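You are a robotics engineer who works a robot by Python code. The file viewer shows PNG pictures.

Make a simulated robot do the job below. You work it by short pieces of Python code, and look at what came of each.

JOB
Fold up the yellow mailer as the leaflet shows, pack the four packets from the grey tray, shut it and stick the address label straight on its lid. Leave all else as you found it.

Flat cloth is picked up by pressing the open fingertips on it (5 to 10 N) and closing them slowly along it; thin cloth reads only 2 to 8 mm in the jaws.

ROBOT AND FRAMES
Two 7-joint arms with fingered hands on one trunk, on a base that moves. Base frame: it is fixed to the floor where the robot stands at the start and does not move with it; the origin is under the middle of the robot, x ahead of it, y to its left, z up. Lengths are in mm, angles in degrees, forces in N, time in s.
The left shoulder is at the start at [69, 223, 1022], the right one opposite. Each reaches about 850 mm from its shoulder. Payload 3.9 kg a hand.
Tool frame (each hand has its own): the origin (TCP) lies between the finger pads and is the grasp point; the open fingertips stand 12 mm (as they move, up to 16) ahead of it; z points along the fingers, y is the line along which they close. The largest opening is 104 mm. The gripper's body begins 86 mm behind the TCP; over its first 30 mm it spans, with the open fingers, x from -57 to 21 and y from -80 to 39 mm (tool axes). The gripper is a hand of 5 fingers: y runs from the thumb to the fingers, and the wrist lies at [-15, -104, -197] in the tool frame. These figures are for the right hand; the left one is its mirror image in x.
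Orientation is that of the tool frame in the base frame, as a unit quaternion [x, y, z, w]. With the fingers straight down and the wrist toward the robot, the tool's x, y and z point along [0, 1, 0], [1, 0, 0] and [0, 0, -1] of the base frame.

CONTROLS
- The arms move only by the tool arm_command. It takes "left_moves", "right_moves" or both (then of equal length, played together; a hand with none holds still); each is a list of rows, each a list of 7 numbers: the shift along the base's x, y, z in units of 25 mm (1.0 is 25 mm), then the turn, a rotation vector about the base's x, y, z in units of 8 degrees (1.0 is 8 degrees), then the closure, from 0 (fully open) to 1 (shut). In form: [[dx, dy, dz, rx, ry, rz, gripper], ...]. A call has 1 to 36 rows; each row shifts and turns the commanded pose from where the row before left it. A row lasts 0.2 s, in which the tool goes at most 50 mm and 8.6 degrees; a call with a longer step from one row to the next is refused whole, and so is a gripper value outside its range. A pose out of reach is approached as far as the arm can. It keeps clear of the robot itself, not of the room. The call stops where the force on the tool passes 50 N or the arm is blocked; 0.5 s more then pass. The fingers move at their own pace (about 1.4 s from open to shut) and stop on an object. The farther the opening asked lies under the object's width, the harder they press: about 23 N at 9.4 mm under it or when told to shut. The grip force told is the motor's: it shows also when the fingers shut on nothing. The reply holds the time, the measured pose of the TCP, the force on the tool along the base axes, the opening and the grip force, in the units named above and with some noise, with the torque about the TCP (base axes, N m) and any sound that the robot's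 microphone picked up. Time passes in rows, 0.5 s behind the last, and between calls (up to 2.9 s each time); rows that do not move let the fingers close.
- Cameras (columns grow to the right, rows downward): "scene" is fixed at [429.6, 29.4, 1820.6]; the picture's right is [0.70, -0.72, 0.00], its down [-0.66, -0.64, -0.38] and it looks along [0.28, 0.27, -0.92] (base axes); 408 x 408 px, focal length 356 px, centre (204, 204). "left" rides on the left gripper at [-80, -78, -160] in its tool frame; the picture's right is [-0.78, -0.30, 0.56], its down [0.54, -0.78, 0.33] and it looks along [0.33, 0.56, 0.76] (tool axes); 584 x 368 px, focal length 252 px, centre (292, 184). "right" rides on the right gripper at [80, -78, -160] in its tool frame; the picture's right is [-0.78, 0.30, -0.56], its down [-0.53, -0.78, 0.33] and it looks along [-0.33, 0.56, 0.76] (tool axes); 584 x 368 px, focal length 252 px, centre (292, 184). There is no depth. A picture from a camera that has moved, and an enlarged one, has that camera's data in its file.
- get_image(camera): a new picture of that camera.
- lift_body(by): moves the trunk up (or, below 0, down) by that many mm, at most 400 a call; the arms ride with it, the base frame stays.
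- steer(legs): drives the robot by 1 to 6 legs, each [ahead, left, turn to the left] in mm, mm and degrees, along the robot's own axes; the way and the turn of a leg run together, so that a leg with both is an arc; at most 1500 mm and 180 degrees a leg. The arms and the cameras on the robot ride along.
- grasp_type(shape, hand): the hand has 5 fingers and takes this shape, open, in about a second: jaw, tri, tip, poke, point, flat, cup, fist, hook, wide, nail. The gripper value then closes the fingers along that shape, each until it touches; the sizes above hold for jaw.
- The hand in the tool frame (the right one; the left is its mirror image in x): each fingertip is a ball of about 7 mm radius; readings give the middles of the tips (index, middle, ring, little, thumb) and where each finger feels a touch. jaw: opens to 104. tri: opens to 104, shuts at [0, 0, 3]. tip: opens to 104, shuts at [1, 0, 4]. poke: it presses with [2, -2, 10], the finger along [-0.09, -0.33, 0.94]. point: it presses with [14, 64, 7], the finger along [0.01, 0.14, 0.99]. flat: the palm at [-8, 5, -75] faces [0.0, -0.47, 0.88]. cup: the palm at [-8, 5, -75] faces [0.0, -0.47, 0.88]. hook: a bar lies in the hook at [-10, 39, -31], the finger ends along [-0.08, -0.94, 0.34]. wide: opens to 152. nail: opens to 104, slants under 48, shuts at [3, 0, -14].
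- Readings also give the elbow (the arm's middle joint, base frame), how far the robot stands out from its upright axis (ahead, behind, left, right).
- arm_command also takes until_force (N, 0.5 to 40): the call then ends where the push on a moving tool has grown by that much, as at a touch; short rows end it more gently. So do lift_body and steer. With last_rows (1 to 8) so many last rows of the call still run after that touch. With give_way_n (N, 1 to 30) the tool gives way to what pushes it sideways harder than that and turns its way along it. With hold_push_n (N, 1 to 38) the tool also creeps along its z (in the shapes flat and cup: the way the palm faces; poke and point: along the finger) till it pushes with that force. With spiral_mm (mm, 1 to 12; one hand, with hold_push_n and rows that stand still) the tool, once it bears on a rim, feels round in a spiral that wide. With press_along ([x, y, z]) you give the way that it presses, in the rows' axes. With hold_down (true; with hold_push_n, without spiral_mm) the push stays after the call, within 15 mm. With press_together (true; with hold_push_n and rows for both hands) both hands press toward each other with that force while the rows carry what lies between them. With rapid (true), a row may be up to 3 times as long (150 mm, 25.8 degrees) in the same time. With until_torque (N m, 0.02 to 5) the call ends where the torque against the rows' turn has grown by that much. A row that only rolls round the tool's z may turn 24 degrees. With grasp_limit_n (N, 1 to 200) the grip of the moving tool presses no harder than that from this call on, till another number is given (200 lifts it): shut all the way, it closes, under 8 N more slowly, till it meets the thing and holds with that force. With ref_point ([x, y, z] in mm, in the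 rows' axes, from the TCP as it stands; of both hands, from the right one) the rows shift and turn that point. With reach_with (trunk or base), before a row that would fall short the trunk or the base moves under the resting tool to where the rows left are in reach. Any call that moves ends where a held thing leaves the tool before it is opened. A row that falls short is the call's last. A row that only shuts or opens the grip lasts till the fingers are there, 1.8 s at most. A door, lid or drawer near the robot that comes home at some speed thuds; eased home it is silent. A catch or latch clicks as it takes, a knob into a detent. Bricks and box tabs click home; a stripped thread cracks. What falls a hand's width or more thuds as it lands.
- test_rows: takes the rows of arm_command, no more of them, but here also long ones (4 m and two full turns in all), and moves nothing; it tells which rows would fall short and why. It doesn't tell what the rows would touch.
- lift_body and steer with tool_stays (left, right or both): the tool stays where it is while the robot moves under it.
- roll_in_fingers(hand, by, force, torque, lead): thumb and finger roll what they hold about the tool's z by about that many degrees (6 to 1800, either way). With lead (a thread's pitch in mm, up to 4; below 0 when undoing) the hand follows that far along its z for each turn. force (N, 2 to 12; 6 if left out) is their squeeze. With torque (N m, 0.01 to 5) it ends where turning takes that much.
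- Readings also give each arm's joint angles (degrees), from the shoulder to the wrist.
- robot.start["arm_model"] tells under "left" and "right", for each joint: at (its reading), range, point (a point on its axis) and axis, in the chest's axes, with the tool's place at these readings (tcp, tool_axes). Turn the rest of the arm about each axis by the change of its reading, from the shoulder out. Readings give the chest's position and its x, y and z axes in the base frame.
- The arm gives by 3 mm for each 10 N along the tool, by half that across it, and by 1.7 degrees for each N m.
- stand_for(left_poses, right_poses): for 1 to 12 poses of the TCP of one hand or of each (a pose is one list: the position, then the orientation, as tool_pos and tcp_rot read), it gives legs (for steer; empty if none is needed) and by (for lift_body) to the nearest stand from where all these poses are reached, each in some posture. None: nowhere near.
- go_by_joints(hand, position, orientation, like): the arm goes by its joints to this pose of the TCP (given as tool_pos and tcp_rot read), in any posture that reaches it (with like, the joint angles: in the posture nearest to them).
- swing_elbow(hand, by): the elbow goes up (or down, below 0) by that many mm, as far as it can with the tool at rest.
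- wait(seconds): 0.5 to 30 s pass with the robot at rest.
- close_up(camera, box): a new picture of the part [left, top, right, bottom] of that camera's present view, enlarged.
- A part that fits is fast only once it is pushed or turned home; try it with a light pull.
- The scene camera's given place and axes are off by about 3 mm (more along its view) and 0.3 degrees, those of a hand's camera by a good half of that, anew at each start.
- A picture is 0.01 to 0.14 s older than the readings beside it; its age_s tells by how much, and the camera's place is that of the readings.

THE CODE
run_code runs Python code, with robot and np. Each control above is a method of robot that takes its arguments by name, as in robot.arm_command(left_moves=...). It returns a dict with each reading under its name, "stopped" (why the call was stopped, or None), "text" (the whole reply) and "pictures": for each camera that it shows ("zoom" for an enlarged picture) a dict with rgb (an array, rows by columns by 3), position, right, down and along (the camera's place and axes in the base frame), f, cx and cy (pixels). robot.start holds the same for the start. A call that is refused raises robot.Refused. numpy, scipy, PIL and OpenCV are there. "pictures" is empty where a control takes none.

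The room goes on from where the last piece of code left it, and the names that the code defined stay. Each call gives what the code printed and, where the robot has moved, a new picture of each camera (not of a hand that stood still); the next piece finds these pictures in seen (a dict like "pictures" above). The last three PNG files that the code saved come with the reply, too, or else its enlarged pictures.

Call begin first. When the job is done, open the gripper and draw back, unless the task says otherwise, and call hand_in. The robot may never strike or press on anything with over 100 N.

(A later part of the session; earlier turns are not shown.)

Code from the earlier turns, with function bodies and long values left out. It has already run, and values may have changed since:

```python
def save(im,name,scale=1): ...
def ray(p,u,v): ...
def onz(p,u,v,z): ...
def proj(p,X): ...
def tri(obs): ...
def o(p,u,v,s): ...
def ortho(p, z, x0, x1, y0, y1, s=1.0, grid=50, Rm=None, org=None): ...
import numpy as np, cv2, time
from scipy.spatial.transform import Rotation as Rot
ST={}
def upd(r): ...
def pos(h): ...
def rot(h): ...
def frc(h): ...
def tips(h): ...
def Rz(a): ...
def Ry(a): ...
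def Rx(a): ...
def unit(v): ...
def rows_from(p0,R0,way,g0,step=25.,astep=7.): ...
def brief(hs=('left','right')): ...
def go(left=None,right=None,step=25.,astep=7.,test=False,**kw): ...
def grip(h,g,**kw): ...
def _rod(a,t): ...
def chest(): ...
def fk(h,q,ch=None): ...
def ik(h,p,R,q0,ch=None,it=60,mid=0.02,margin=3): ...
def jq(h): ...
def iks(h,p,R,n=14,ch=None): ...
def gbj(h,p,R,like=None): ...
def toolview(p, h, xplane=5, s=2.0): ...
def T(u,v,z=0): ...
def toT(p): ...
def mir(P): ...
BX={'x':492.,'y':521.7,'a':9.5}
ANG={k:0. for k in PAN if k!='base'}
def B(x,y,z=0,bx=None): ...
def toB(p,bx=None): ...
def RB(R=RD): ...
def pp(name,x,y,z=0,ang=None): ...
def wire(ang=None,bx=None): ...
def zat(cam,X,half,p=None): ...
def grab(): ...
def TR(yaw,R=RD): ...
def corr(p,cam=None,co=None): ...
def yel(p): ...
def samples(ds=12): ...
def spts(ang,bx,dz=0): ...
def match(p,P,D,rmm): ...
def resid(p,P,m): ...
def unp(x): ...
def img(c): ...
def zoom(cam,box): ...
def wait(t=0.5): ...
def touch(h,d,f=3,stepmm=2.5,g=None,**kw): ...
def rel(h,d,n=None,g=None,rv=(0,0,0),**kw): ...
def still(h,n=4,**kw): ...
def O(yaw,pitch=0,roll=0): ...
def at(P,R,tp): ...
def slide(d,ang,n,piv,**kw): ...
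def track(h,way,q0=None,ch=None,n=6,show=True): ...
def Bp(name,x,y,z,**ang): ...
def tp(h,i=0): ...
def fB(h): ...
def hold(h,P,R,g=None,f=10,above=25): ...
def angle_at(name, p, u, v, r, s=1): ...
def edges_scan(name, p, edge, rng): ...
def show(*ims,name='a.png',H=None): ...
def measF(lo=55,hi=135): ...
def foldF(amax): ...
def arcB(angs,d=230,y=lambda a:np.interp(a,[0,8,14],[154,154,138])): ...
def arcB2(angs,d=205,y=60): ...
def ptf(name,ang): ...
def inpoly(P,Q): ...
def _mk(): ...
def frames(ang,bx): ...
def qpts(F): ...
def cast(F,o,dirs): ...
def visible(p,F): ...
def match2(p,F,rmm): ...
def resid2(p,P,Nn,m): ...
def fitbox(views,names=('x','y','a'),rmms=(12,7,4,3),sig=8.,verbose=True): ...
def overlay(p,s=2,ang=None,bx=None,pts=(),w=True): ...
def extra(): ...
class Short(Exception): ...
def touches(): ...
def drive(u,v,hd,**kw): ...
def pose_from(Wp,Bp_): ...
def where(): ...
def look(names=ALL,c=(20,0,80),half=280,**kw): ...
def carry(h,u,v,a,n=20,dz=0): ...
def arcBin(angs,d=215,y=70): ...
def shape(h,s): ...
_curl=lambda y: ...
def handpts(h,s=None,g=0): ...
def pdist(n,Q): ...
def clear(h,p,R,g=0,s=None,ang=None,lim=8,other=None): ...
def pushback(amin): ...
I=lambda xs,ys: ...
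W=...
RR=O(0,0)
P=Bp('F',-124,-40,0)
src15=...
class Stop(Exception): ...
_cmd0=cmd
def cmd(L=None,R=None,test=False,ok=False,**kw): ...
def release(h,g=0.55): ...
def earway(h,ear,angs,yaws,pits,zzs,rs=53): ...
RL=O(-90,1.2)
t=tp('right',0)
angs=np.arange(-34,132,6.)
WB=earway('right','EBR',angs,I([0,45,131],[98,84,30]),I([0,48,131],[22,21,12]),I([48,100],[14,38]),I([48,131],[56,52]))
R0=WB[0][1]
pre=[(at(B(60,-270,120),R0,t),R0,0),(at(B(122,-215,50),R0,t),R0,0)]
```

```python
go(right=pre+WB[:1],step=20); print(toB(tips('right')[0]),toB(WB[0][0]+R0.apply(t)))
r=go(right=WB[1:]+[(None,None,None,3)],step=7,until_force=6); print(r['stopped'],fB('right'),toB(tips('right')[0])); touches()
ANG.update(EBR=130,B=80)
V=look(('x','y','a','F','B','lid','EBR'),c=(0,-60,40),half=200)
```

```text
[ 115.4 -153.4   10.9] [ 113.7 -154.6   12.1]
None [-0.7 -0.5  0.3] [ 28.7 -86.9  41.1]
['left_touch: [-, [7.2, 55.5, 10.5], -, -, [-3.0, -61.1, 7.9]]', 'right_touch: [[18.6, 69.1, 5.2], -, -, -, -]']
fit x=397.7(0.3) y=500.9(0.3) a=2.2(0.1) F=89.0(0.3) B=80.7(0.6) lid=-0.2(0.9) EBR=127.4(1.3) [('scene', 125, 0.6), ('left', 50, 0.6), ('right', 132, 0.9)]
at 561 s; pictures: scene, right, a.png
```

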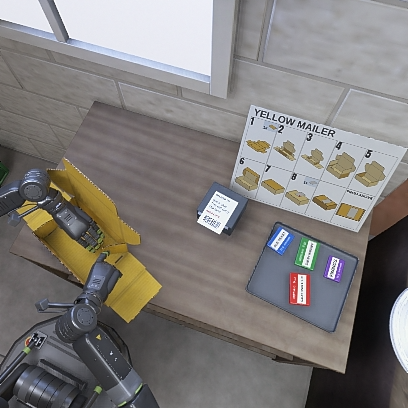

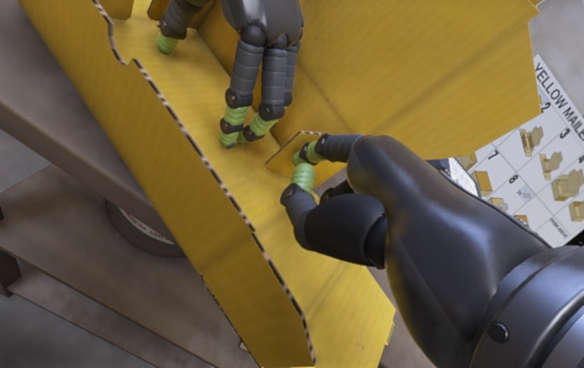

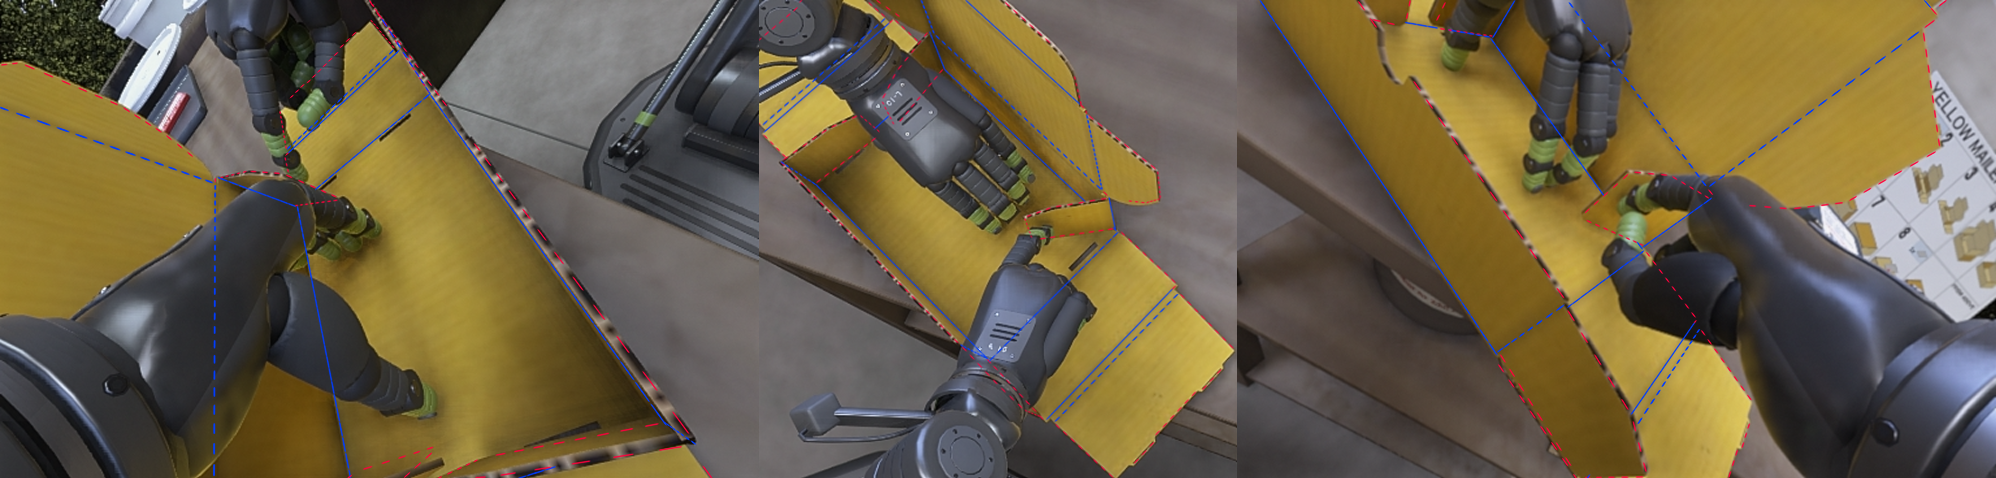

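```python
go(right=[WB[i] for i in(-3,-5,-7,-9,-11)]+[(at(B(0,-200,135),O(65,15),t),O(65,15),0)],step=12)
ANG.update(EBR=90,B=82)
angs=np.arange(-24,133,6.); angs[-1]=131
W=earway('right','EFR',angs,I([0,45,131],[76,80,100]),I([0,48,131],[20,20,12]),I([48,100],[14,38]),I([48,131],[55,52]))
for a,w in list(zip(angs,W))[::4]+[(131,W[-1])]: print(a,clear('right',w[0],w[1],ang={'EFR':max(a,0),'F':np.interp(a,[60,140],[90,84])},lim=10))
R0=W[0][1]
pre=[(at(B(-50,-240,115),R0,t),R0,0),(at(B(-105,-225,75),R0,t),R0,0),(at(B(-112,-200,35),R0,t),R0,0)]
go(right=pre+W[:3],test=True)
```

```text
-24.0 
0.0 EFR/index2:0 EFR/index3:1 EFR/index1:2 SR/index3:6
24.0 EFR/index3:0 EFR/index2:0 SR/index3:5 EFR/index1:8 IR/middle2:9
48.0 EFR/index3:-1 EFR/index2:1 SR/index3:6 table/index3:10
72.0 EFR/index3:-1 EFR/index2:1
96.0 EFR/index3:-2 EFR/index2:0
120.0 EFR/index3:-1 EFR/index2:1
131 EFR/index3:0 EFR/index2:2 EBR/ring1:7 EBR/ring2:7 EBR/middle1:7 EBR/middle2:8
every row is in reach
at 566 s; pictures: scene, right
```

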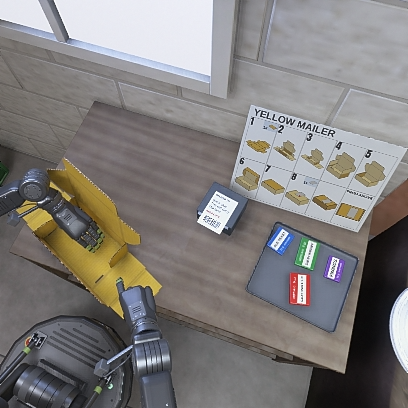

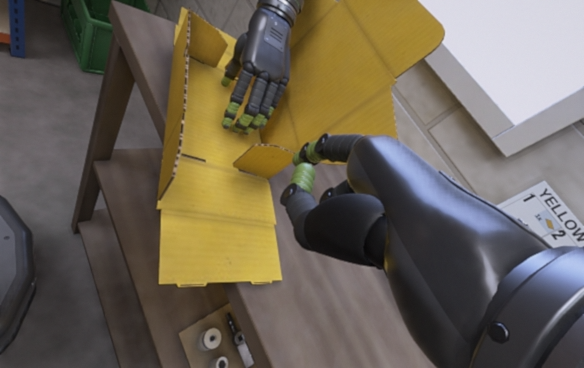

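```python
go(right=pre+W[:1],step=20)
r=go(right=W[1:]+[(None,None,None,3)],step=7,until_force=6); print(r['stopped'],fB('right'),toB(tips('right')[0])); touches()
if not r['stopped']:
    go(right=[W[i] for i in(-3,-5,-7,-9,-11)]+[(at(B(-10,-220,135),O(70,15),t),O(70,15),0)],step=12)
ANG.update(EFR=92,F=86)
V=look(); where()
```

```text
None [-0.6 -0.1 -0.4] [-27.1 -88.7  39.4]
['left_touch: [-, [8.1, 55.1, 12.5], -, -, [-2.7, -60.3, 8.6]]', 'right_touch: [[18.6, 68.3, 6.0], -, -, -, -]']
fit x=398.9(0.2) y=500.6(0.4) a=2.0(0.1) F=82.7(0.3) B=81.5(0.9) lid=-1.2(1.2) tuck=1.5(1.0) DL=30.2(1.6) DR=-9.4(0.9) EFL=98.6(3.4) EFR=86.7(1.4) EBL=104.4(16.0) EBR=87.7(1.2) [('scene', 162, 0.4), ('left', 67, 0.5), ('right', 163, 0.9)]
box in table frame [  97.3 -214.2] -23.2
at 583 s; pictures: scene, right, left, a.png
```

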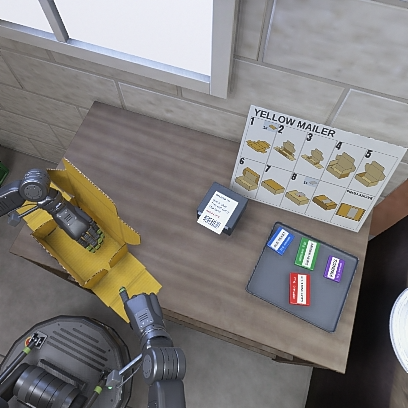

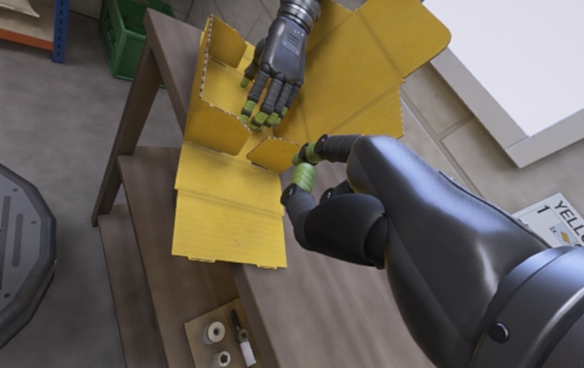

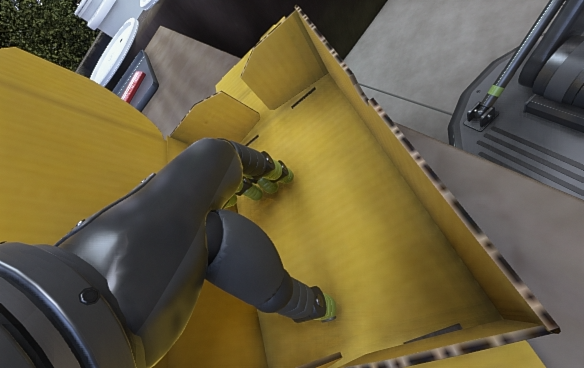

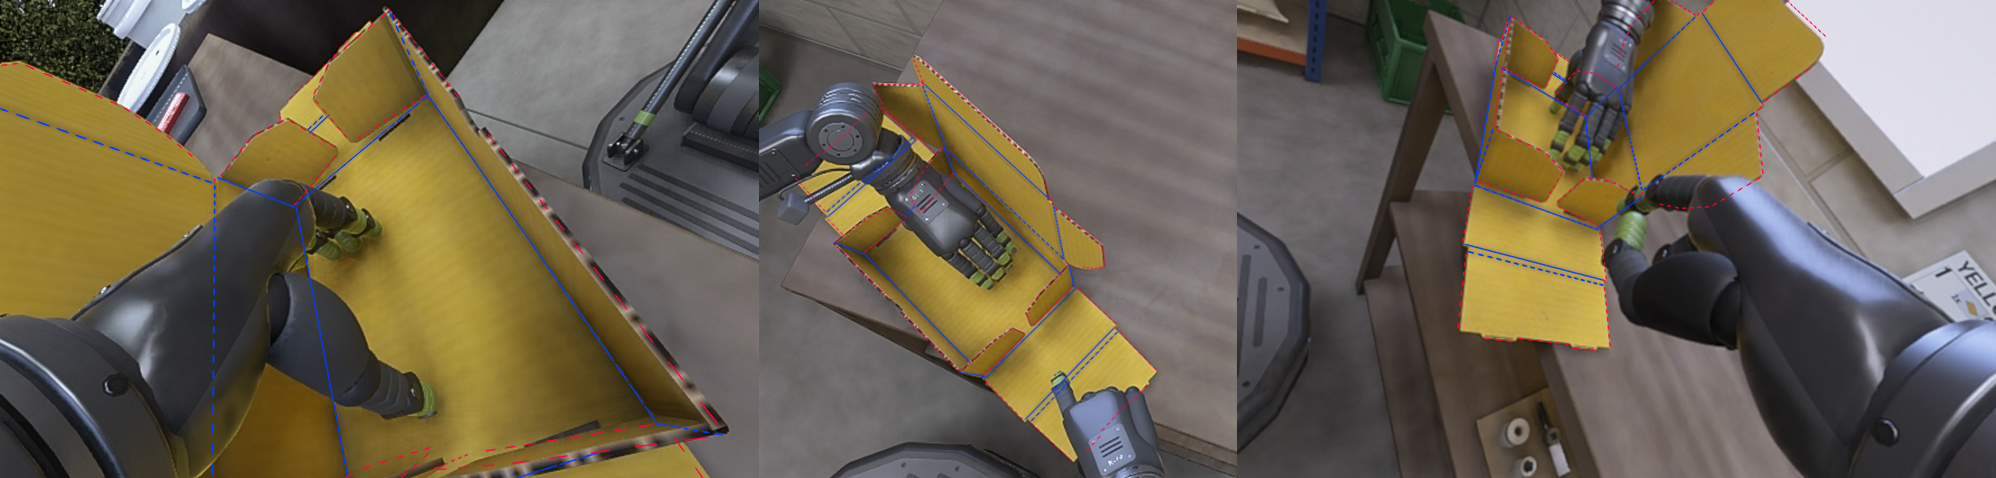

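```python
R0=O(65,15)
go(right=[(at(B(-100,-150,125),R0,t),R0,0),(at(B(-102,-80,100),R0,t),R0,0),(at(B(-102,-80,50),R0,t),R0,0)])
r=touch('right',Rz(BX['a']).apply([24,0,0]),3,stepmm=3); print(r['stopped'],toB(tips('right')[0])); 
go(right=[(at(B(-105,-80,55),R0,t),R0,0),(at(B(-100,-100,120),R0,t),R0,0),(at(B(-60,-290,120),O(75,15),t),O(75,15),0)])
shape('right','flat')
rel('left',[0,0,15])
RL=O(-90,0.5)
print(clear('left',B(-12,36,12),RL,0.45))
go(left=[(B(-12,36,27),RL,0.45),(None,None,None,3)])
hold('left',B(-12,36,12),RL,0.45,f=20,above=10); print(toB(tips('left')))
ANG['F']=88
V=look(('x','y','a','F','B','lid','EFR','EBR','SR','IR')); where()
t=tp('right',1)
def sideway(h,sd,L,X,d=243,off=-10):
    s=1 if sd=='L' else -1; t=tp(h,1); W=[]
    for (S_,psi,yaw,pit),x in zip(L,np.broadcast_to(X,len(L))):
        an={'S'+sd:S_,'M'+sd:min(psi,60+ (psi-60)*0.5 if psi>60 else psi)*0.75}; an['I'+sd]=psi-an['M'+sd]
        R=O(-s*yaw,pit); W.append((at(Bp('I'+sd,x,s*d,off,**an),R,t),R,0,an))
    return W
L=[(-10,0,75,22),(0,0,75,22),(10,0,78,22),(20,0,82,22),(45,0,88,20),(70,0,88,18),(90,0,88,15),(90,30,88,12),(90,60,88,8),(90,85,88,3),(90,100,88,-5)]
X=[-42,-42,-40,-25,-12,-12,-12,-12,-12,-12,-12]
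W=sideway('right','R',L,X,d=235)
for l,w in zip(L,W): print(l,toB(w[0]+w[1].apply(t)),clear('right',w[0],w[1],ang={k:max(v,0) for k,v in w[3].items()},lim=8))
```

```text
Traceback (most recent call last):
  File "code65", line 2, in <module>
    go(right=[(at(B(-100,-150,125),R0,t),R0,0),(at(B(-102,-80,100),R0,t),R0,0),(at(B(-102,-80,50),R0,t),R0,0)])
    ~~^^^^^^^^^^^^^^^^^^^^^^^^^^^^^^^^^^^^^^^^^^^^^^^^^^^^^^^^^^^^^^^^^^^^^^^^^^^^^^^^^^^^^^^^^^^^^^^^^^^^^^^^^
Short: right hand would fall short: row 4, 5 (row 4: joint 4 at its end (1 is at the shoulder); short by 11.0 mm and 1.0 degrees; another posture of the arm reaches the last pose; with reach_with the robot looks for a place from which the rows are in reach)
right fingertips at the last pose, as now bent (base frame): [[298.0, 417.0, 814.0], [288.0, 333.0, 851.0], [300.0, 323.0, 855.0], [311.0, 317.0, 860.0], [280.0, 385.0, 832.0]]
at 583 s; pictures: scene
```

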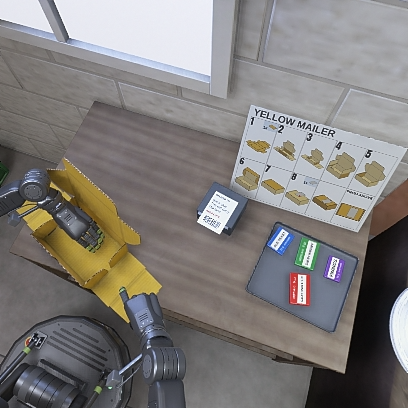

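```python
rel('left',[0,0,15])
drive(-415,-120,-12,tool_stays='both')
RL=O(-90,0.5)
print(clear('left',B(-12,36,12),RL,0.45))
go(left=[(B(-12,36,27),RL,0.45),(None,None,None,3)])
hold('left',B(-12,36,12),RL,0.45,f=20,above=10); print(toB(tips('left')))
t=tp('right',0)
R0=O(68,10)
way=[(at(B(-100,-150,115),R0,t),R0,0),(at(B(-104,-80,100),R0,t),R0,0),(at(B(-104,-80,50),R0,t),R0,0)]
for w in way+[(at(B(-82,-80,50),R0,t),R0,0)]: print(clear('right',w[0],w[1]))
go(right=way)
r=touch('right',Rz(BX['a']).apply([24,0,0]),3,stepmm=3); print(r['stopped'],toB(tips('right')[0])); 
go(right=[(at(B(-105,-80,55),R0,t),R0,0),(at(B(-100,-100,120),R0,t),R0,0),(at(B(-60,-290,120),O(75,15),t),O(75,15),0)])
shape('right','flat')
ANG['F']=88
V=look(('x','y','a','F','B','lid','EFR','EBR','SR','IR')); where()
t=tp('right',1)
src16=r'''
def sideway(h,sd,L,X,d=243,off=-10):
    s=1 if sd=='L' else -1; t=tp(h,1); W=[]
    for (S_,psi,yaw,pit),x in zip(L,np.broadcast_to(X,len(L))):
        an={'S'+sd:S_,'M'+sd:psi*0.55}; an['I'+sd]=psi-an['M'+sd]
        R=O(-s*yaw,pit); W.append((at(Bp('I'+sd,x,s*d,off,**an),R,t),R,0,an))
    return W
'''
open('lib.py','a').write(src16); exec(src16)
L=[(-10,0,75,22),(0,0,75,22),(10,0,78,22),(20,0,82,22),(45,0,88,20),(70,0,88,18),(90,0,88,15),(90,30,88,12),(90,60,88,8),(90,85,88,3),(90,100,88,-5)]
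X=[-42,-42,-40,-25,-12,-12,-12,-12,-12,-12,-12]
W=sideway('right','R',L,X,d=235)
for l,w in zip(L,W): print(l,toB(w[0]+w[1].apply(t)),clear('right',w[0],w[1],ang={k:max(v,0) for k,v in w[3].items()},lim=8))
```

```text
robot at [-413.4 -120.9] -12.6
base/middle3:0 base/thumb3:0 base/index3:0 table/middle3:3 base/ring3:4
left p [384.8 534.9 775.1] F [ 0.4 -0.1 20.3] T [0.47, 0.1, 0.06] w 57.9 gf 0.0 J [ 57  19 -48  71  81 -84 -65]
[[-18.1   0.2   9. ]
 [ -1.3  -1.    9.2]
 [ 13.5  -2.   11. ]
 [ 29.8  -2.9  25.5]
 [-12.5  71.9   9.6]]



F/index3:-8 F/index2:-7 F/thumb3:5 EFR/thumb3:6 EFR/middle1:7 F/index1:7
stopped in row 8 (right hand): the force on the tool changed by as much as was asked; the commanded pose now lies on the row's line, as far along as the tool got [-82.2 -79.3  49.6]
fit x=398.2(0.2) y=500.6(0.4) a=2.1(0.1) F=91.5(0.3) B=80.5(0.5) lid=0.1(0.7) EFR=87.3(1.4) EBR=87.4(1.1) SR=-1.5(0.8) IR=5.2(1.8) [('scene', 159, 0.5), ('left', 140, 0.8), ('right', 186, 1.0)]
box in table frame [  96.6 -214. ] -23.1
(-10, 0, 75, 22) [ -42.  -231.5  -30.9] IR/middle1:0 IR/middle2:1 IR/index1:5 IR/index2:5 IR/ring2:5
(0, 0, 75, 22) [ -42.  -235.   -10.5] IR/index2:-9 IR/index3:-8 IR/middle2:-8 IR/ring2:-8 IR/middle3:-7 IR/ring3:-7
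(10, 0, 78, 22) [ -40.  -234.9   10.2] IR/middle2:-9 IR/middle3:-8 IR/index2:-7 IR/ring2:-7 IR/ring3:-6 IR/index3:-5
(20, 0, 82, 22) [ -25.  -231.3   30.6] IR/middle2:-6 IR/middle3:-4 IR/ring2:-2 IR/index2:-2 IR/ring3:-1 IR/index3:-1
(45, 0, 88, 20) [ -12.  -207.4   76.2] IR/middle3:1 IR/middle2:3 IR/index3:7 IR/ring3:8
(70, 0, 88, 18) [ -12.  -166.4  107.4] IR/middle3:2
(90, 0, 88, 15) [ -12.  -126.5  118. ] IR/middle3:2
(90, 30, 88, 12) [ -12.  -103.1  117.3] IR/middle3:3
(90, 60, 88, 8) [-12.  -82.9 105.4] IR/middle3:3
(90, 85, 88, 3) [-12.  -72.3  88.9] IR/middle3:2 IR/index3:7 IR/ring3:7
(90, 100, 88, -5) [-12.  -69.6  77.5] IR/middle3:2 IR/ring3:5 IR/index3:6
at 602 s; pictures: scene, right, left, a.png
```

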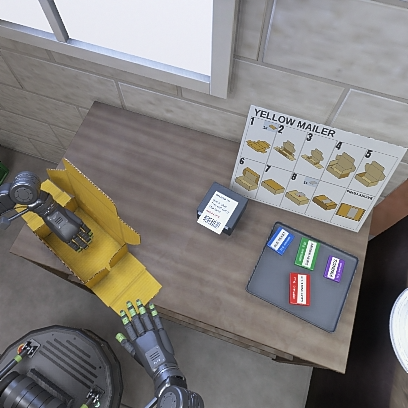

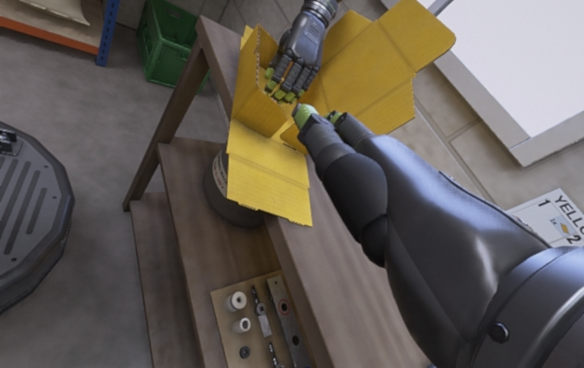

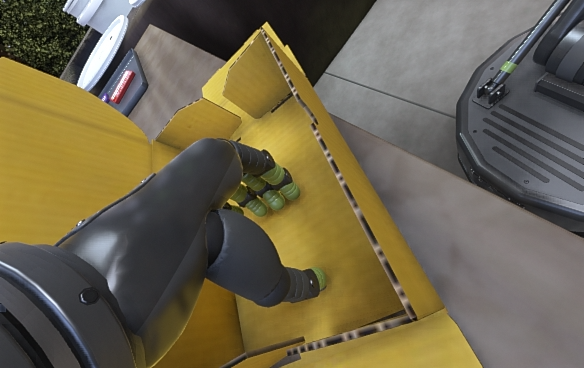

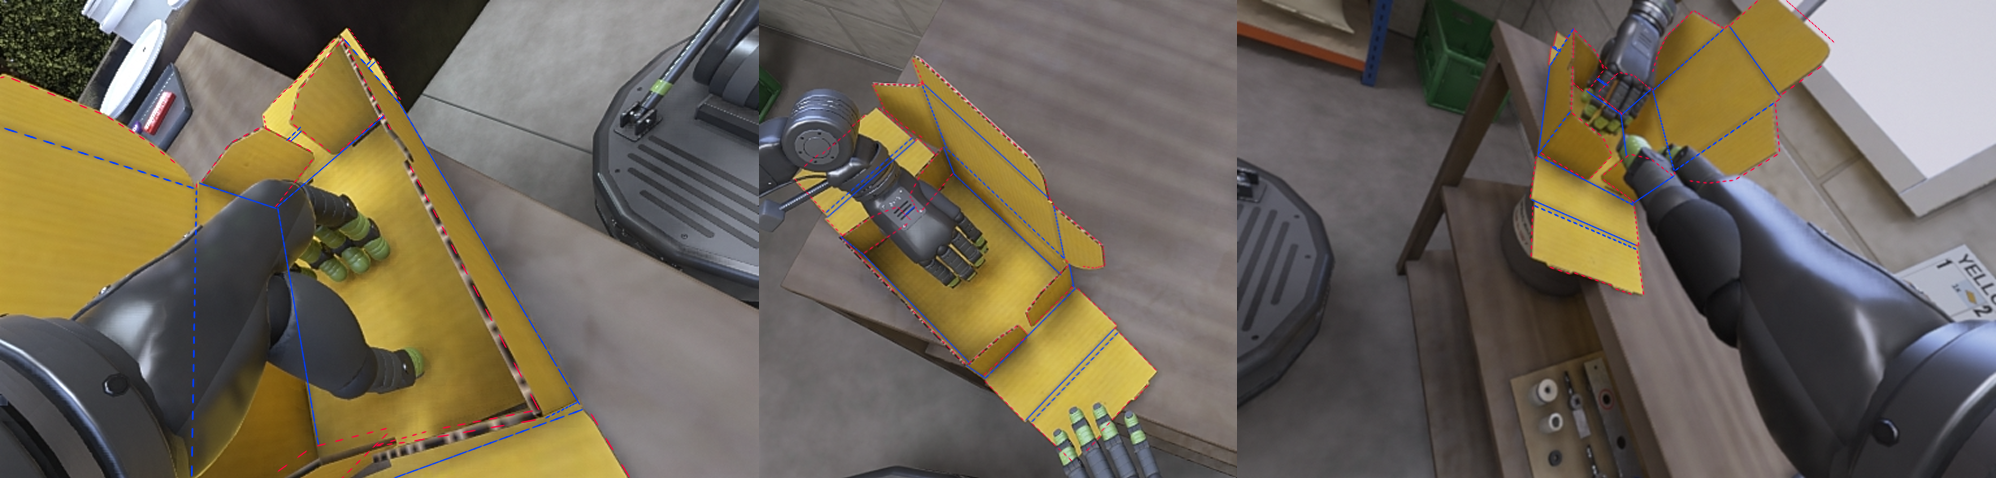

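```python
ANG.update(SR=0,IR=0)
def dense(L,X,D,step=6):
    out=[];XX=[];DD=[]
    for (a,b,x0,x1,d0,d1) in zip(L[:-1],L[1:],X[:-1],X[1:],D[:-1],D[1:]):
        a=np.array(a,float);b=np.array(b,float);n=max(1,int(np.ceil(np.abs(b-a)[:2].max()/step)))
        for s in np.arange(1,n+1)/n: out.append(tuple(a+(b-a)*s));XX.append(x0+(x1-x0)*s);DD.append(d0+(d1-d0)*s)
    return out,XX,DD
def sideway2(h,sd,L,X,D,step=6):
    l,x,d=dense(L,X,D,step); return [sideway(h,sd,[a],b,d=c,off=-8.5)[0][:3] for a,b,c in zip(l,x,d)]
R0=O(75,22)
pre=[(at(B(-60,-305,60),R0,t),R0,0),(at(B(-55,-300,-38),R0,t),R0,0),(at(B(-44,-238,-36),R0,t),R0,0)]
for w in pre: print(clear('right',w[0],w[1],lim=14))
L=[(-12,0,75,22),(0,0,75,22),(10,0,78,22),(22,0,82,22),(45,0,88,20),(70,0,88,18),(88,0,88,15)]
W=sideway2('right','R',L,[-44,-44,-42,-30,-10,-8,-8],[240,240,240,240,242,245,246])
go(right=pre,step=18); print(toB(tips('right')[1]))
r=go(right=W+[(None,None,None,3)],step=8,until_force=7); print(r['stopped'],fB('right'),toB(tips('right')[1])); touches()
ANG.update(SR=82,MR=8,IR=6)
V=look(('x','y','a','F','B','lid','SR','IR'),c=(0,-60,60),half=200)
```

```text
IR/middle2:7 IR/middle1:8 IR/ring2:12 IR/index2:12 IR/index1:13
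[ -40.5 -236.7  -36.9]
None [ 0.6 -0.2  0.8] [ -10.4 -130.2  129.6]
['left_touch: [[-10.1, 37.5, 12.2], [8.0, 34.7, 12.2], -, -, [-3.8, -41.1, 12.1]]', 'right_touch: [-, [-7.0, 115.0, -20.7], -, -, -]']
fit x=398.0(0.2) y=500.8(0.3) a=2.0(0.1) F=90.8(0.3) B=79.9(0.6) lid=0.7(0.9) SR=83.8(1.7) IR=0.7(3.6) [('scene', 114, 0.8), ('left', 121, 0.8), ('right', 168, 1.2)]
at 617 s; pictures: scene, right, a.png
```

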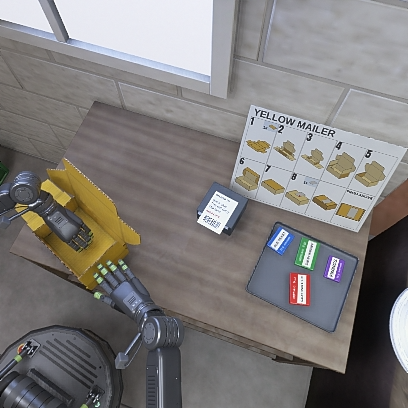

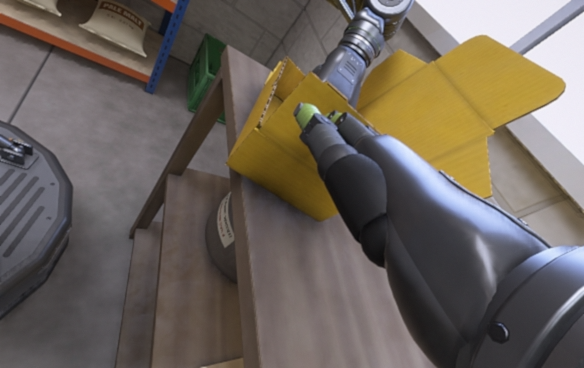

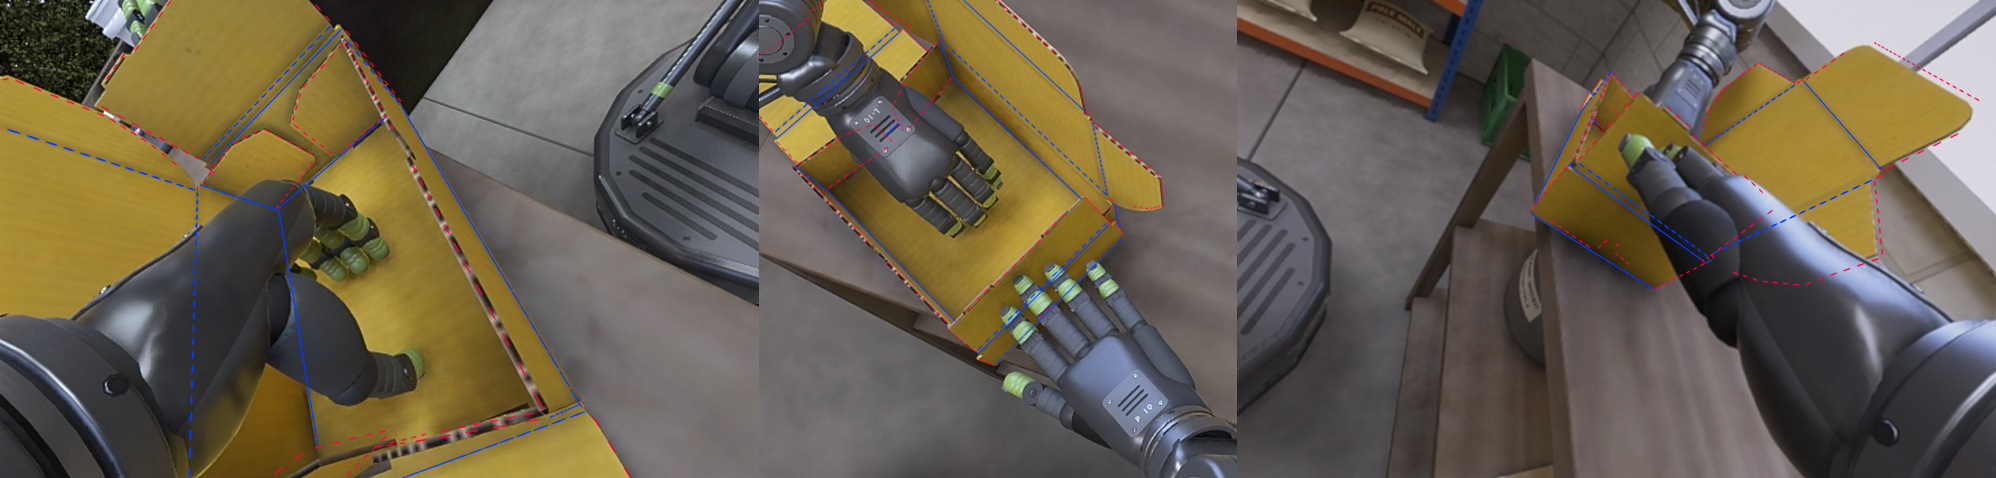

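```python
L=[(88,0,88,15),(90,4,88,15),(90,30,88,12),(90,62,88,8)]
W=sideway2('right','R',L,[-8]*4,[246]*4)
r=go(right=W+[(None,None,None,3)],step=8,until_force=8); print(r['stopped'],fB('right'),toB(tips('right')[1])); touches()
ANG.update(SR=90,MR=35,IR=25)
V=look(('x','y','a','F','B','lid','SR','MR','IR'),c=(0,-60,60),half=200)
```

```text
None [ 0.7 -2.3  2.3] [ -6.  -73.3 106.6]
['left_touch: [-, [8.5, 35.4, 12.6], -, -, [-3.8, -41.2, 11.5]]', 'right_touch: [-, [-11.2, 107.1, -14.3], -, -, -]']
fit x=397.7(0.2) y=501.6(0.3) a=2.1(0.1) F=90.9(0.3) B=80.5(0.6) lid=0.2(0.8) SR=92.3(2.2) MR=31.7(11.0) IR=21.7(11.8) [('scene', 93, 0.6), ('left', 127, 0.7), ('right', 179, 0.8)]
at 621 s; pictures: scene, right, a.png
```

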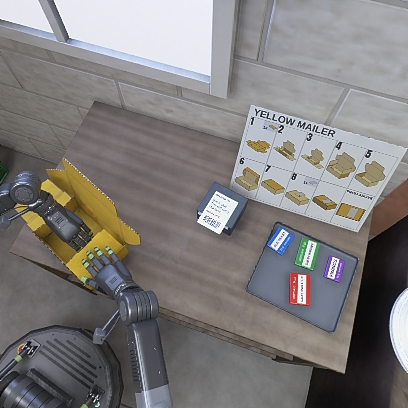

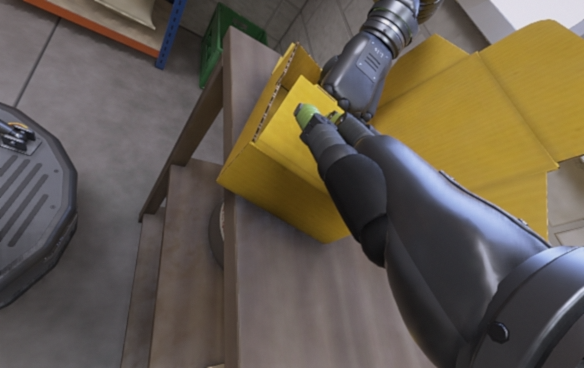

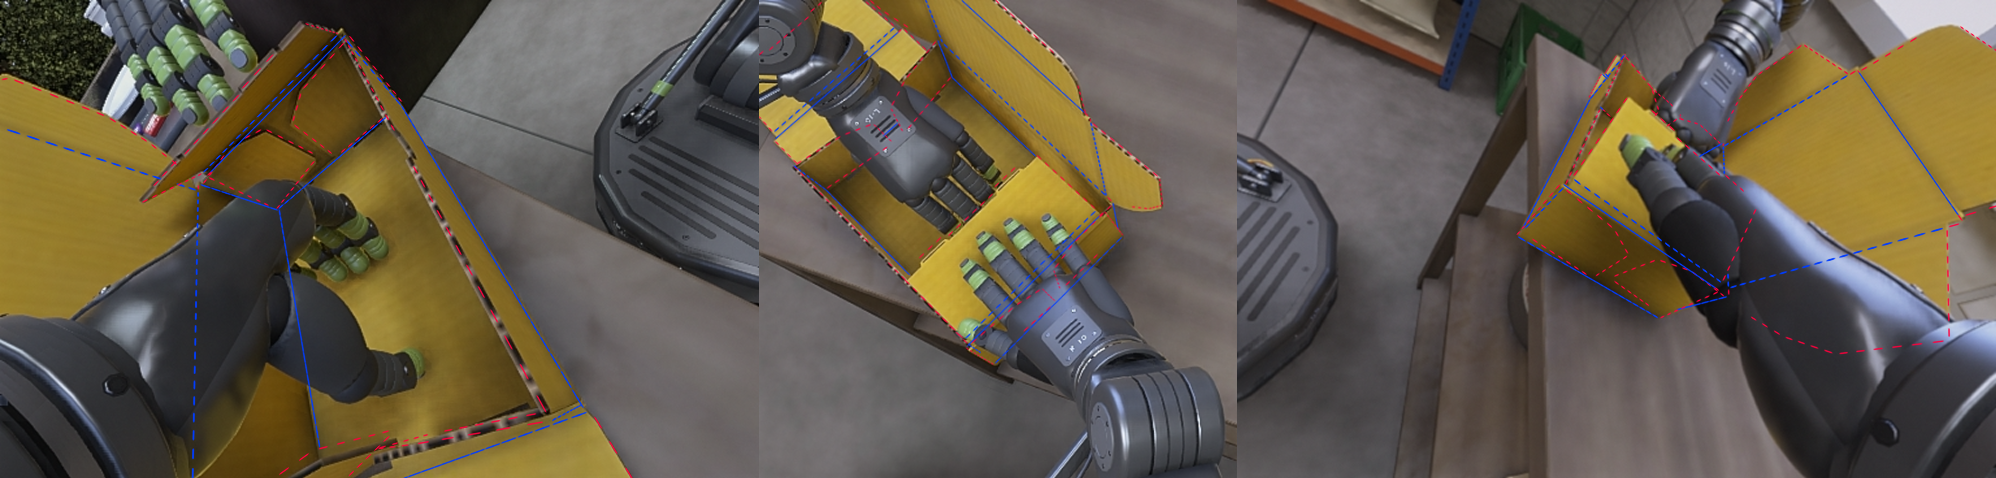

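```python
L=[(90,62,88,8),(90,85,88,2),(90,108,88,-9)]
W=sideway2('right','R',L,[-8]*3,[246,247,248])
print(clear('right',W[-1][0],W[-1][1],ang={'SR':88,'MR':55,'IR':48},lim=8))
r=go(right=W+[(None,None,None,3)],step=8,until_force=6); print(r['stopped'],fB('right'),toB(tips('right')[1])); touches()
ANG.update(SR=90,MR=55,IR=48)
V=look(('x','y','a','F','B','lid','SR','MR','IR'),c=(0,-60,60),half=200)
```

```text
IR/middle3:-5 IR/ring3:-2 IR/index3:-2
None [-1.3  0.8  2.2] [ -9.5 -54.1  66.5]
['left_touch: [-, [8.6, 34.8, 13.3], -, -, [-3.8, -40.7, 11.6]]', 'right_touch: [-, [-11.4, 106.5, -13.7], -, -, -]']
fit x=397.8(0.2) y=501.9(0.3) a=2.1(0.1) F=90.4(0.3) B=82.0(0.7) lid=1.2(1.0) SR=89.2(2.3) MR=53.9(10.5) IR=53.9(8.7) [('scene', 91, 0.6), ('left', 129, 1.3), ('right', 134, 0.9)]
at 624 s; pictures: scene, right, a.png
```

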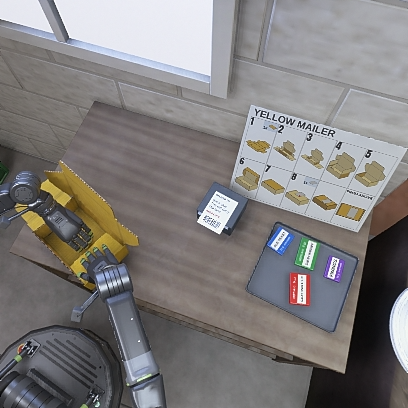

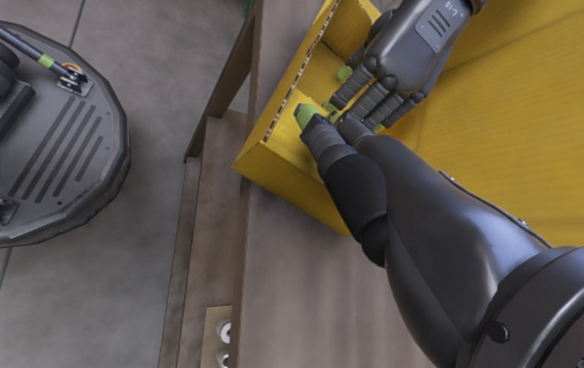

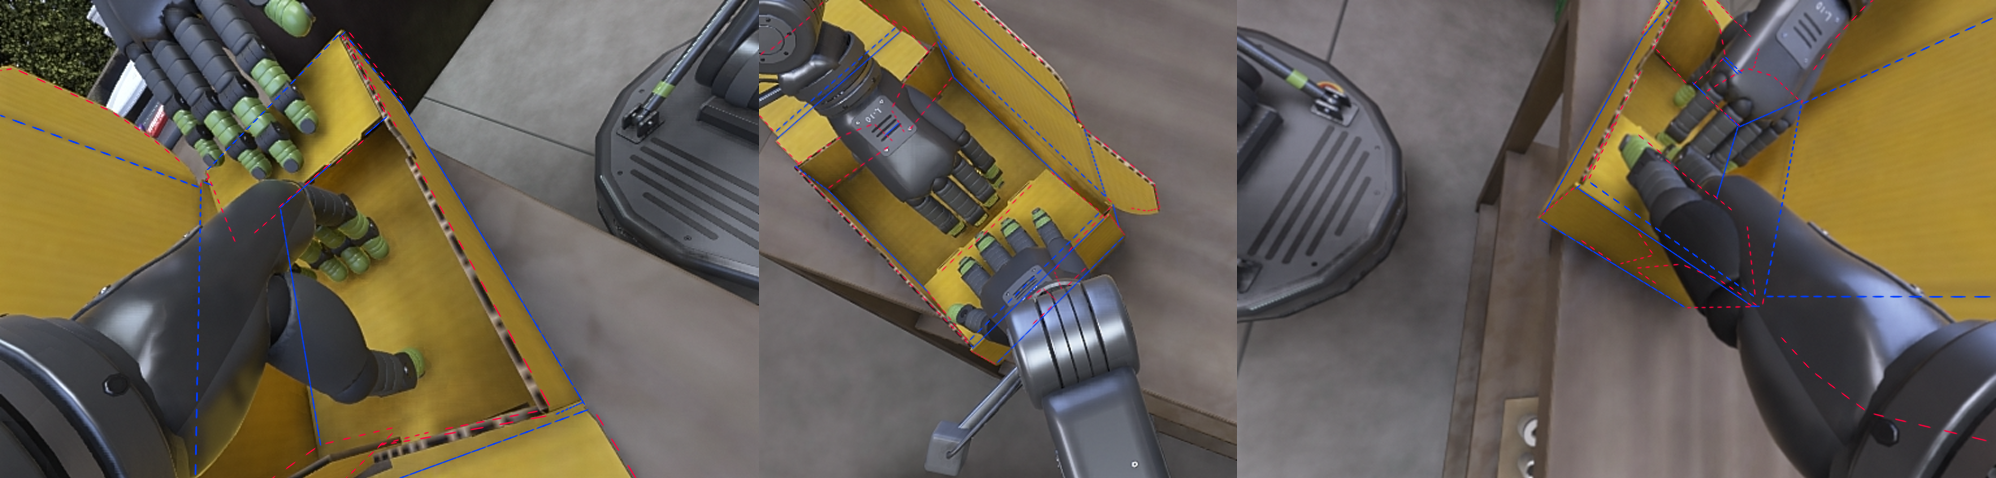

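```python
L=[(90,108,88,-9),(90,70,88,0),(80,55,88,5),(60,45,88,8),(45,40,88,10)]
W=sideway2('right','R',L,[-8]*5,[246]*5,step=10)
go(right=W+[(at(B(-10,-220,150),O(80,10),t),O(80,10),0)],step=15)
shape('right','jaw')
ANG.update(SR=62,MR=36,IR=36)
V=look(('x','y','a','F','B','lid','SR','MR','IR','EFR','EBR'),c=(0,-60,60),half=200,rmms=(20,12,7,4))
```

```text
fit x=398.6(0.2) y=501.3(0.4) a=1.8(0.1) F=90.1(0.3) B=82.7(0.6) lid=0.3(0.9) SR=64.3(0.5) MR=25.0(5.8) IR=36.9(5.8) EFR=85.5(2.0) EBR=80.0(5.2) [('scene', 143, 0.7), ('left', 131, 0.8), ('right', 183, 1.1)]
at 629 s; pictures: scene, right, a.png
```

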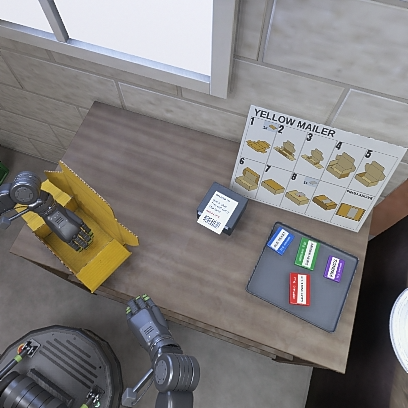

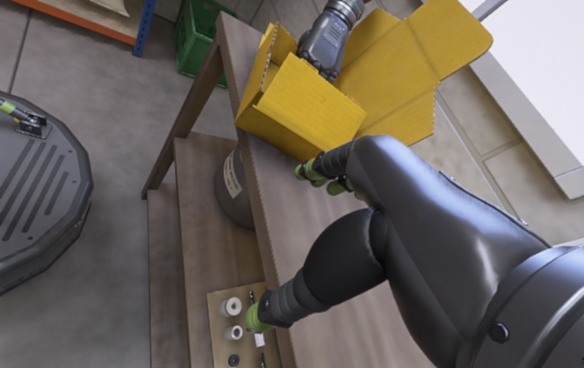

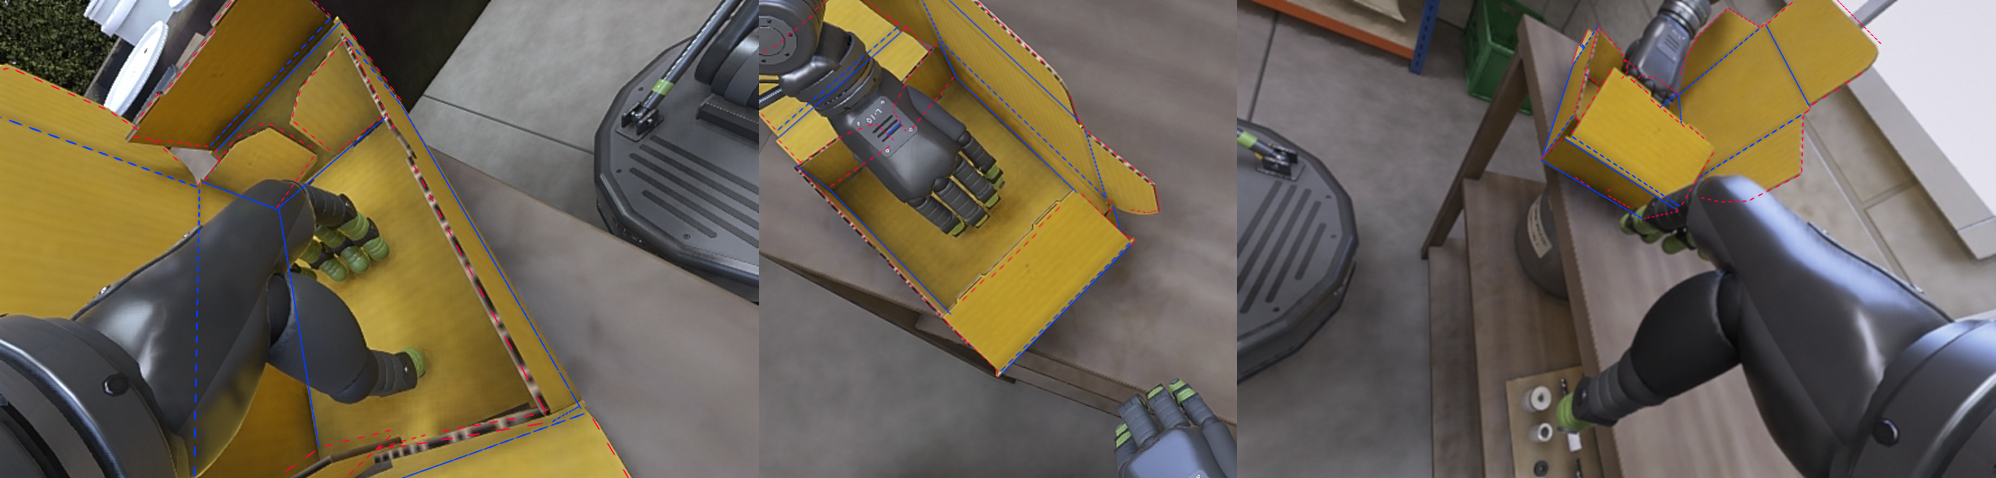

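```python
src17=r'''
def pinchkey(sd,S_,rel_,thumb=None,pit=None,d=246,X=-12,off=-9,yaw=90):
    s=1 if sd=='L' else -1
    an={'S'+sd:S_,'M'+sd:rel_/2,'I'+sd:rel_/2}
    Pf=pp('I'+sd,X,s*d,off,an)
    if thumb is None:
        Pt=Pf-118.6*np.array([0,-s*np.cos(np.radians(pit)),np.sin(np.radians(pit))])
    else: Pt=np.array([X,s*thumb[0],thumb[1]],float)
    v=Pf-Pt;dist=np.linalg.norm(v);pit=np.degrees(np.arctan2(v[2],-s*v[1]));g=float(np.clip(1-(dist-14.6)/104,0,1))
    R=O(-s*yaw,pit); return (at(B(*((Pf+Pt)/2)),R,[0,0,3.5]),R,g,an,pit)
'''
open('lib.py','a').write(src17); exec(src17)
K=[pinchkey('R',52,58,pit=38),pinchkey('R',64,62,pit=36),pinchkey('R',90,66,pit=32),pinchkey('R',90,80,(150,50)),pinchkey('R',90,92,(128,50)),pinchkey('R',90,105,(126,48)),pinchkey('R',90,120,(125,44)),pinchkey('R',90,135,(125,38)),pinchkey('R',90,150,(125,32)),pinchkey('R',90,165,(125,27)),pinchkey('R',90,180,(125,24))]
for i,k in enumerate(K): print(toB(k[0]),round(k[4]),round(k[2],2),clear('right',k[0],k[1],k[2],ang=k[3] if i else None,lim=6))
go(right=[k[:3] for k in K],test=True)
```

```text
[ -12.  -201.3   80. ] 38 0.0 
[ -12.  -174.3   85.2] 36 0.0 IR/middle3:0 IR/index3:1 IR/ring3:3
[ -12.  -121.7   77.2] 32 0.0 IR/middle3:-1 IR/index3:0 IR/ring3:3
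[ -12.  -108.2   75. ] 27 0.21 IR/middle3:-1 IR/index3:0 IR/ring3:3
[-12.  -95.5  69.5] 26 0.42 IR/middle3:-1 IR/index3:0 EFR/thumb3:1 SR/thumb3:3 IR/ring3:3
[-12.  -93.7  62.5] 18 0.46 EFR/thumb3:-1 IR/middle3:-1 IR/index3:0 SR/thumb3:0 IR/ring3:3 SR/thumb2:5
[-12.  -94.1  53.6] 11 0.52 EFR/thumb3:-2 SR/thumb3:-1 IR/middle3:-1 IR/index3:-1 SR/thumb2:2 EFR/thumb2:3
[-12.  -96.7  44.2] 5 0.59 EFR/thumb3:-2 EFR/thumb2:-1 SR/thumb3:-1 IR/index3:-1 IR/middle3:-1 SR/thumb2:1
[ -12.  -100.9   35.8] 1 0.68 EFR/thumb3:-2 EFR/thumb2:-2 IR/index3:-1 SR/thumb3:-1 IR/middle3:-1 SR/thumb2:0
[ -12.  -106.3   29.2] -4 0.78 EFR/thumb3:-2 EFR/thumb2:-2 IR/index3:-1 SR/thumb3:-1 IR/middle3:0 SR/thumb2:0
[ -12.  -112.4   25.2] -11 0.91 EFR/thumb2:-3 EFR/thumb3:-2 SR/thumb2:-1 SR/thumb3:-1 IR/index3:0 IR/middle3:0
every row is in reach
at 629 s; pictures: scene
```

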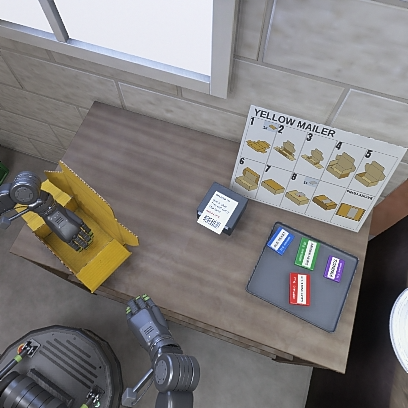

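```python
src18=r'''
def lerpkeys(K,dg=0.035,dp=7.,hold=1):
    W=[]
    for a,b in zip(K[:-1],K[1:]):
        n=max(1,int(abs(b[2]-a[2])/dg)) if abs(b[2]-a[2])>1e-3 else max(1,int(np.linalg.norm(b[0]-a[0])/dp))
        rv=(b[1]*a[1].inv()).as_rotvec()
        for s in np.arange(1,n+1)/n: W.append((a[0]+(b[0]-a[0])*s,Rot.from_rotvec(rv*s)*a[1],a[2]+(b[2]-a[2])*s,hold if abs(b[2]-a[2])>1e-3 else 1))
    return W
'''
open('lib.py','a').write(src18); exec(src18)
go(right=[(K[0][0]+Rz(BX['a']).apply([0,-25,25]),K[0][1],0),K[0][:3]],step=18)
r=go(right=lerpkeys(K[:5],hold=1)+[(None,None,None,3)]); print(fB('right'),toB(tips('right'))[[1,4]],ST['right_gripper_force']); touches()
r=go(right=lerpkeys(K[4:8],hold=2)+[(None,None,None,3)]); print(fB('right'),toB(tips('right'))[[1,4]],ST['right_gripper_force']); touches()
ANG.update(SR=90,MR=67,IR=67)
V=look(('x','y','a','F','B','lid','SR','IR'),c=(0,-60,60),half=200)
```

```text
[-0.8 -1.1  1.5] [[  -0.6  -59.9   81.8]
 [ -10.8 -130.8   49.6]] 0.1
['left_touch: [[-10.8, 37.8, 12.0], [7.2, 35.9, 12.4], -, -, [-3.2, -41.9, 12.3]]', 'right_touch: [-, [-11.4, 38.9, 12.4], -, -, -]']
[ 0.7 -1.3  4. ] [[  -2.2  -66.1   47.2]
 [ -13.1 -122.2   42.7]] 2.5
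['left_touch: [-, [8.1, 35.1, 11.2], -, -, [-3.6, -40.7, 12.0]]', 'right_touch: [[5.8, 23.2, 7.2], [-13.6, 26.7, 11.8], [-28.8, 21.6, 5.8], -, [0.4, -22.1, 3.4]]']
fit x=397.3(0.2) y=501.6(0.3) a=2.0(0.1) F=90.5(0.3) B=83.5(0.7) lid=0.1(1.0) SR=86.8(1.1) IR=71.1(13.3) [('scene', 97, 0.5), ('left', 128, 0.7), ('right', 125, 1.1)]
at 638 s; pictures: scene, right, a.png
```

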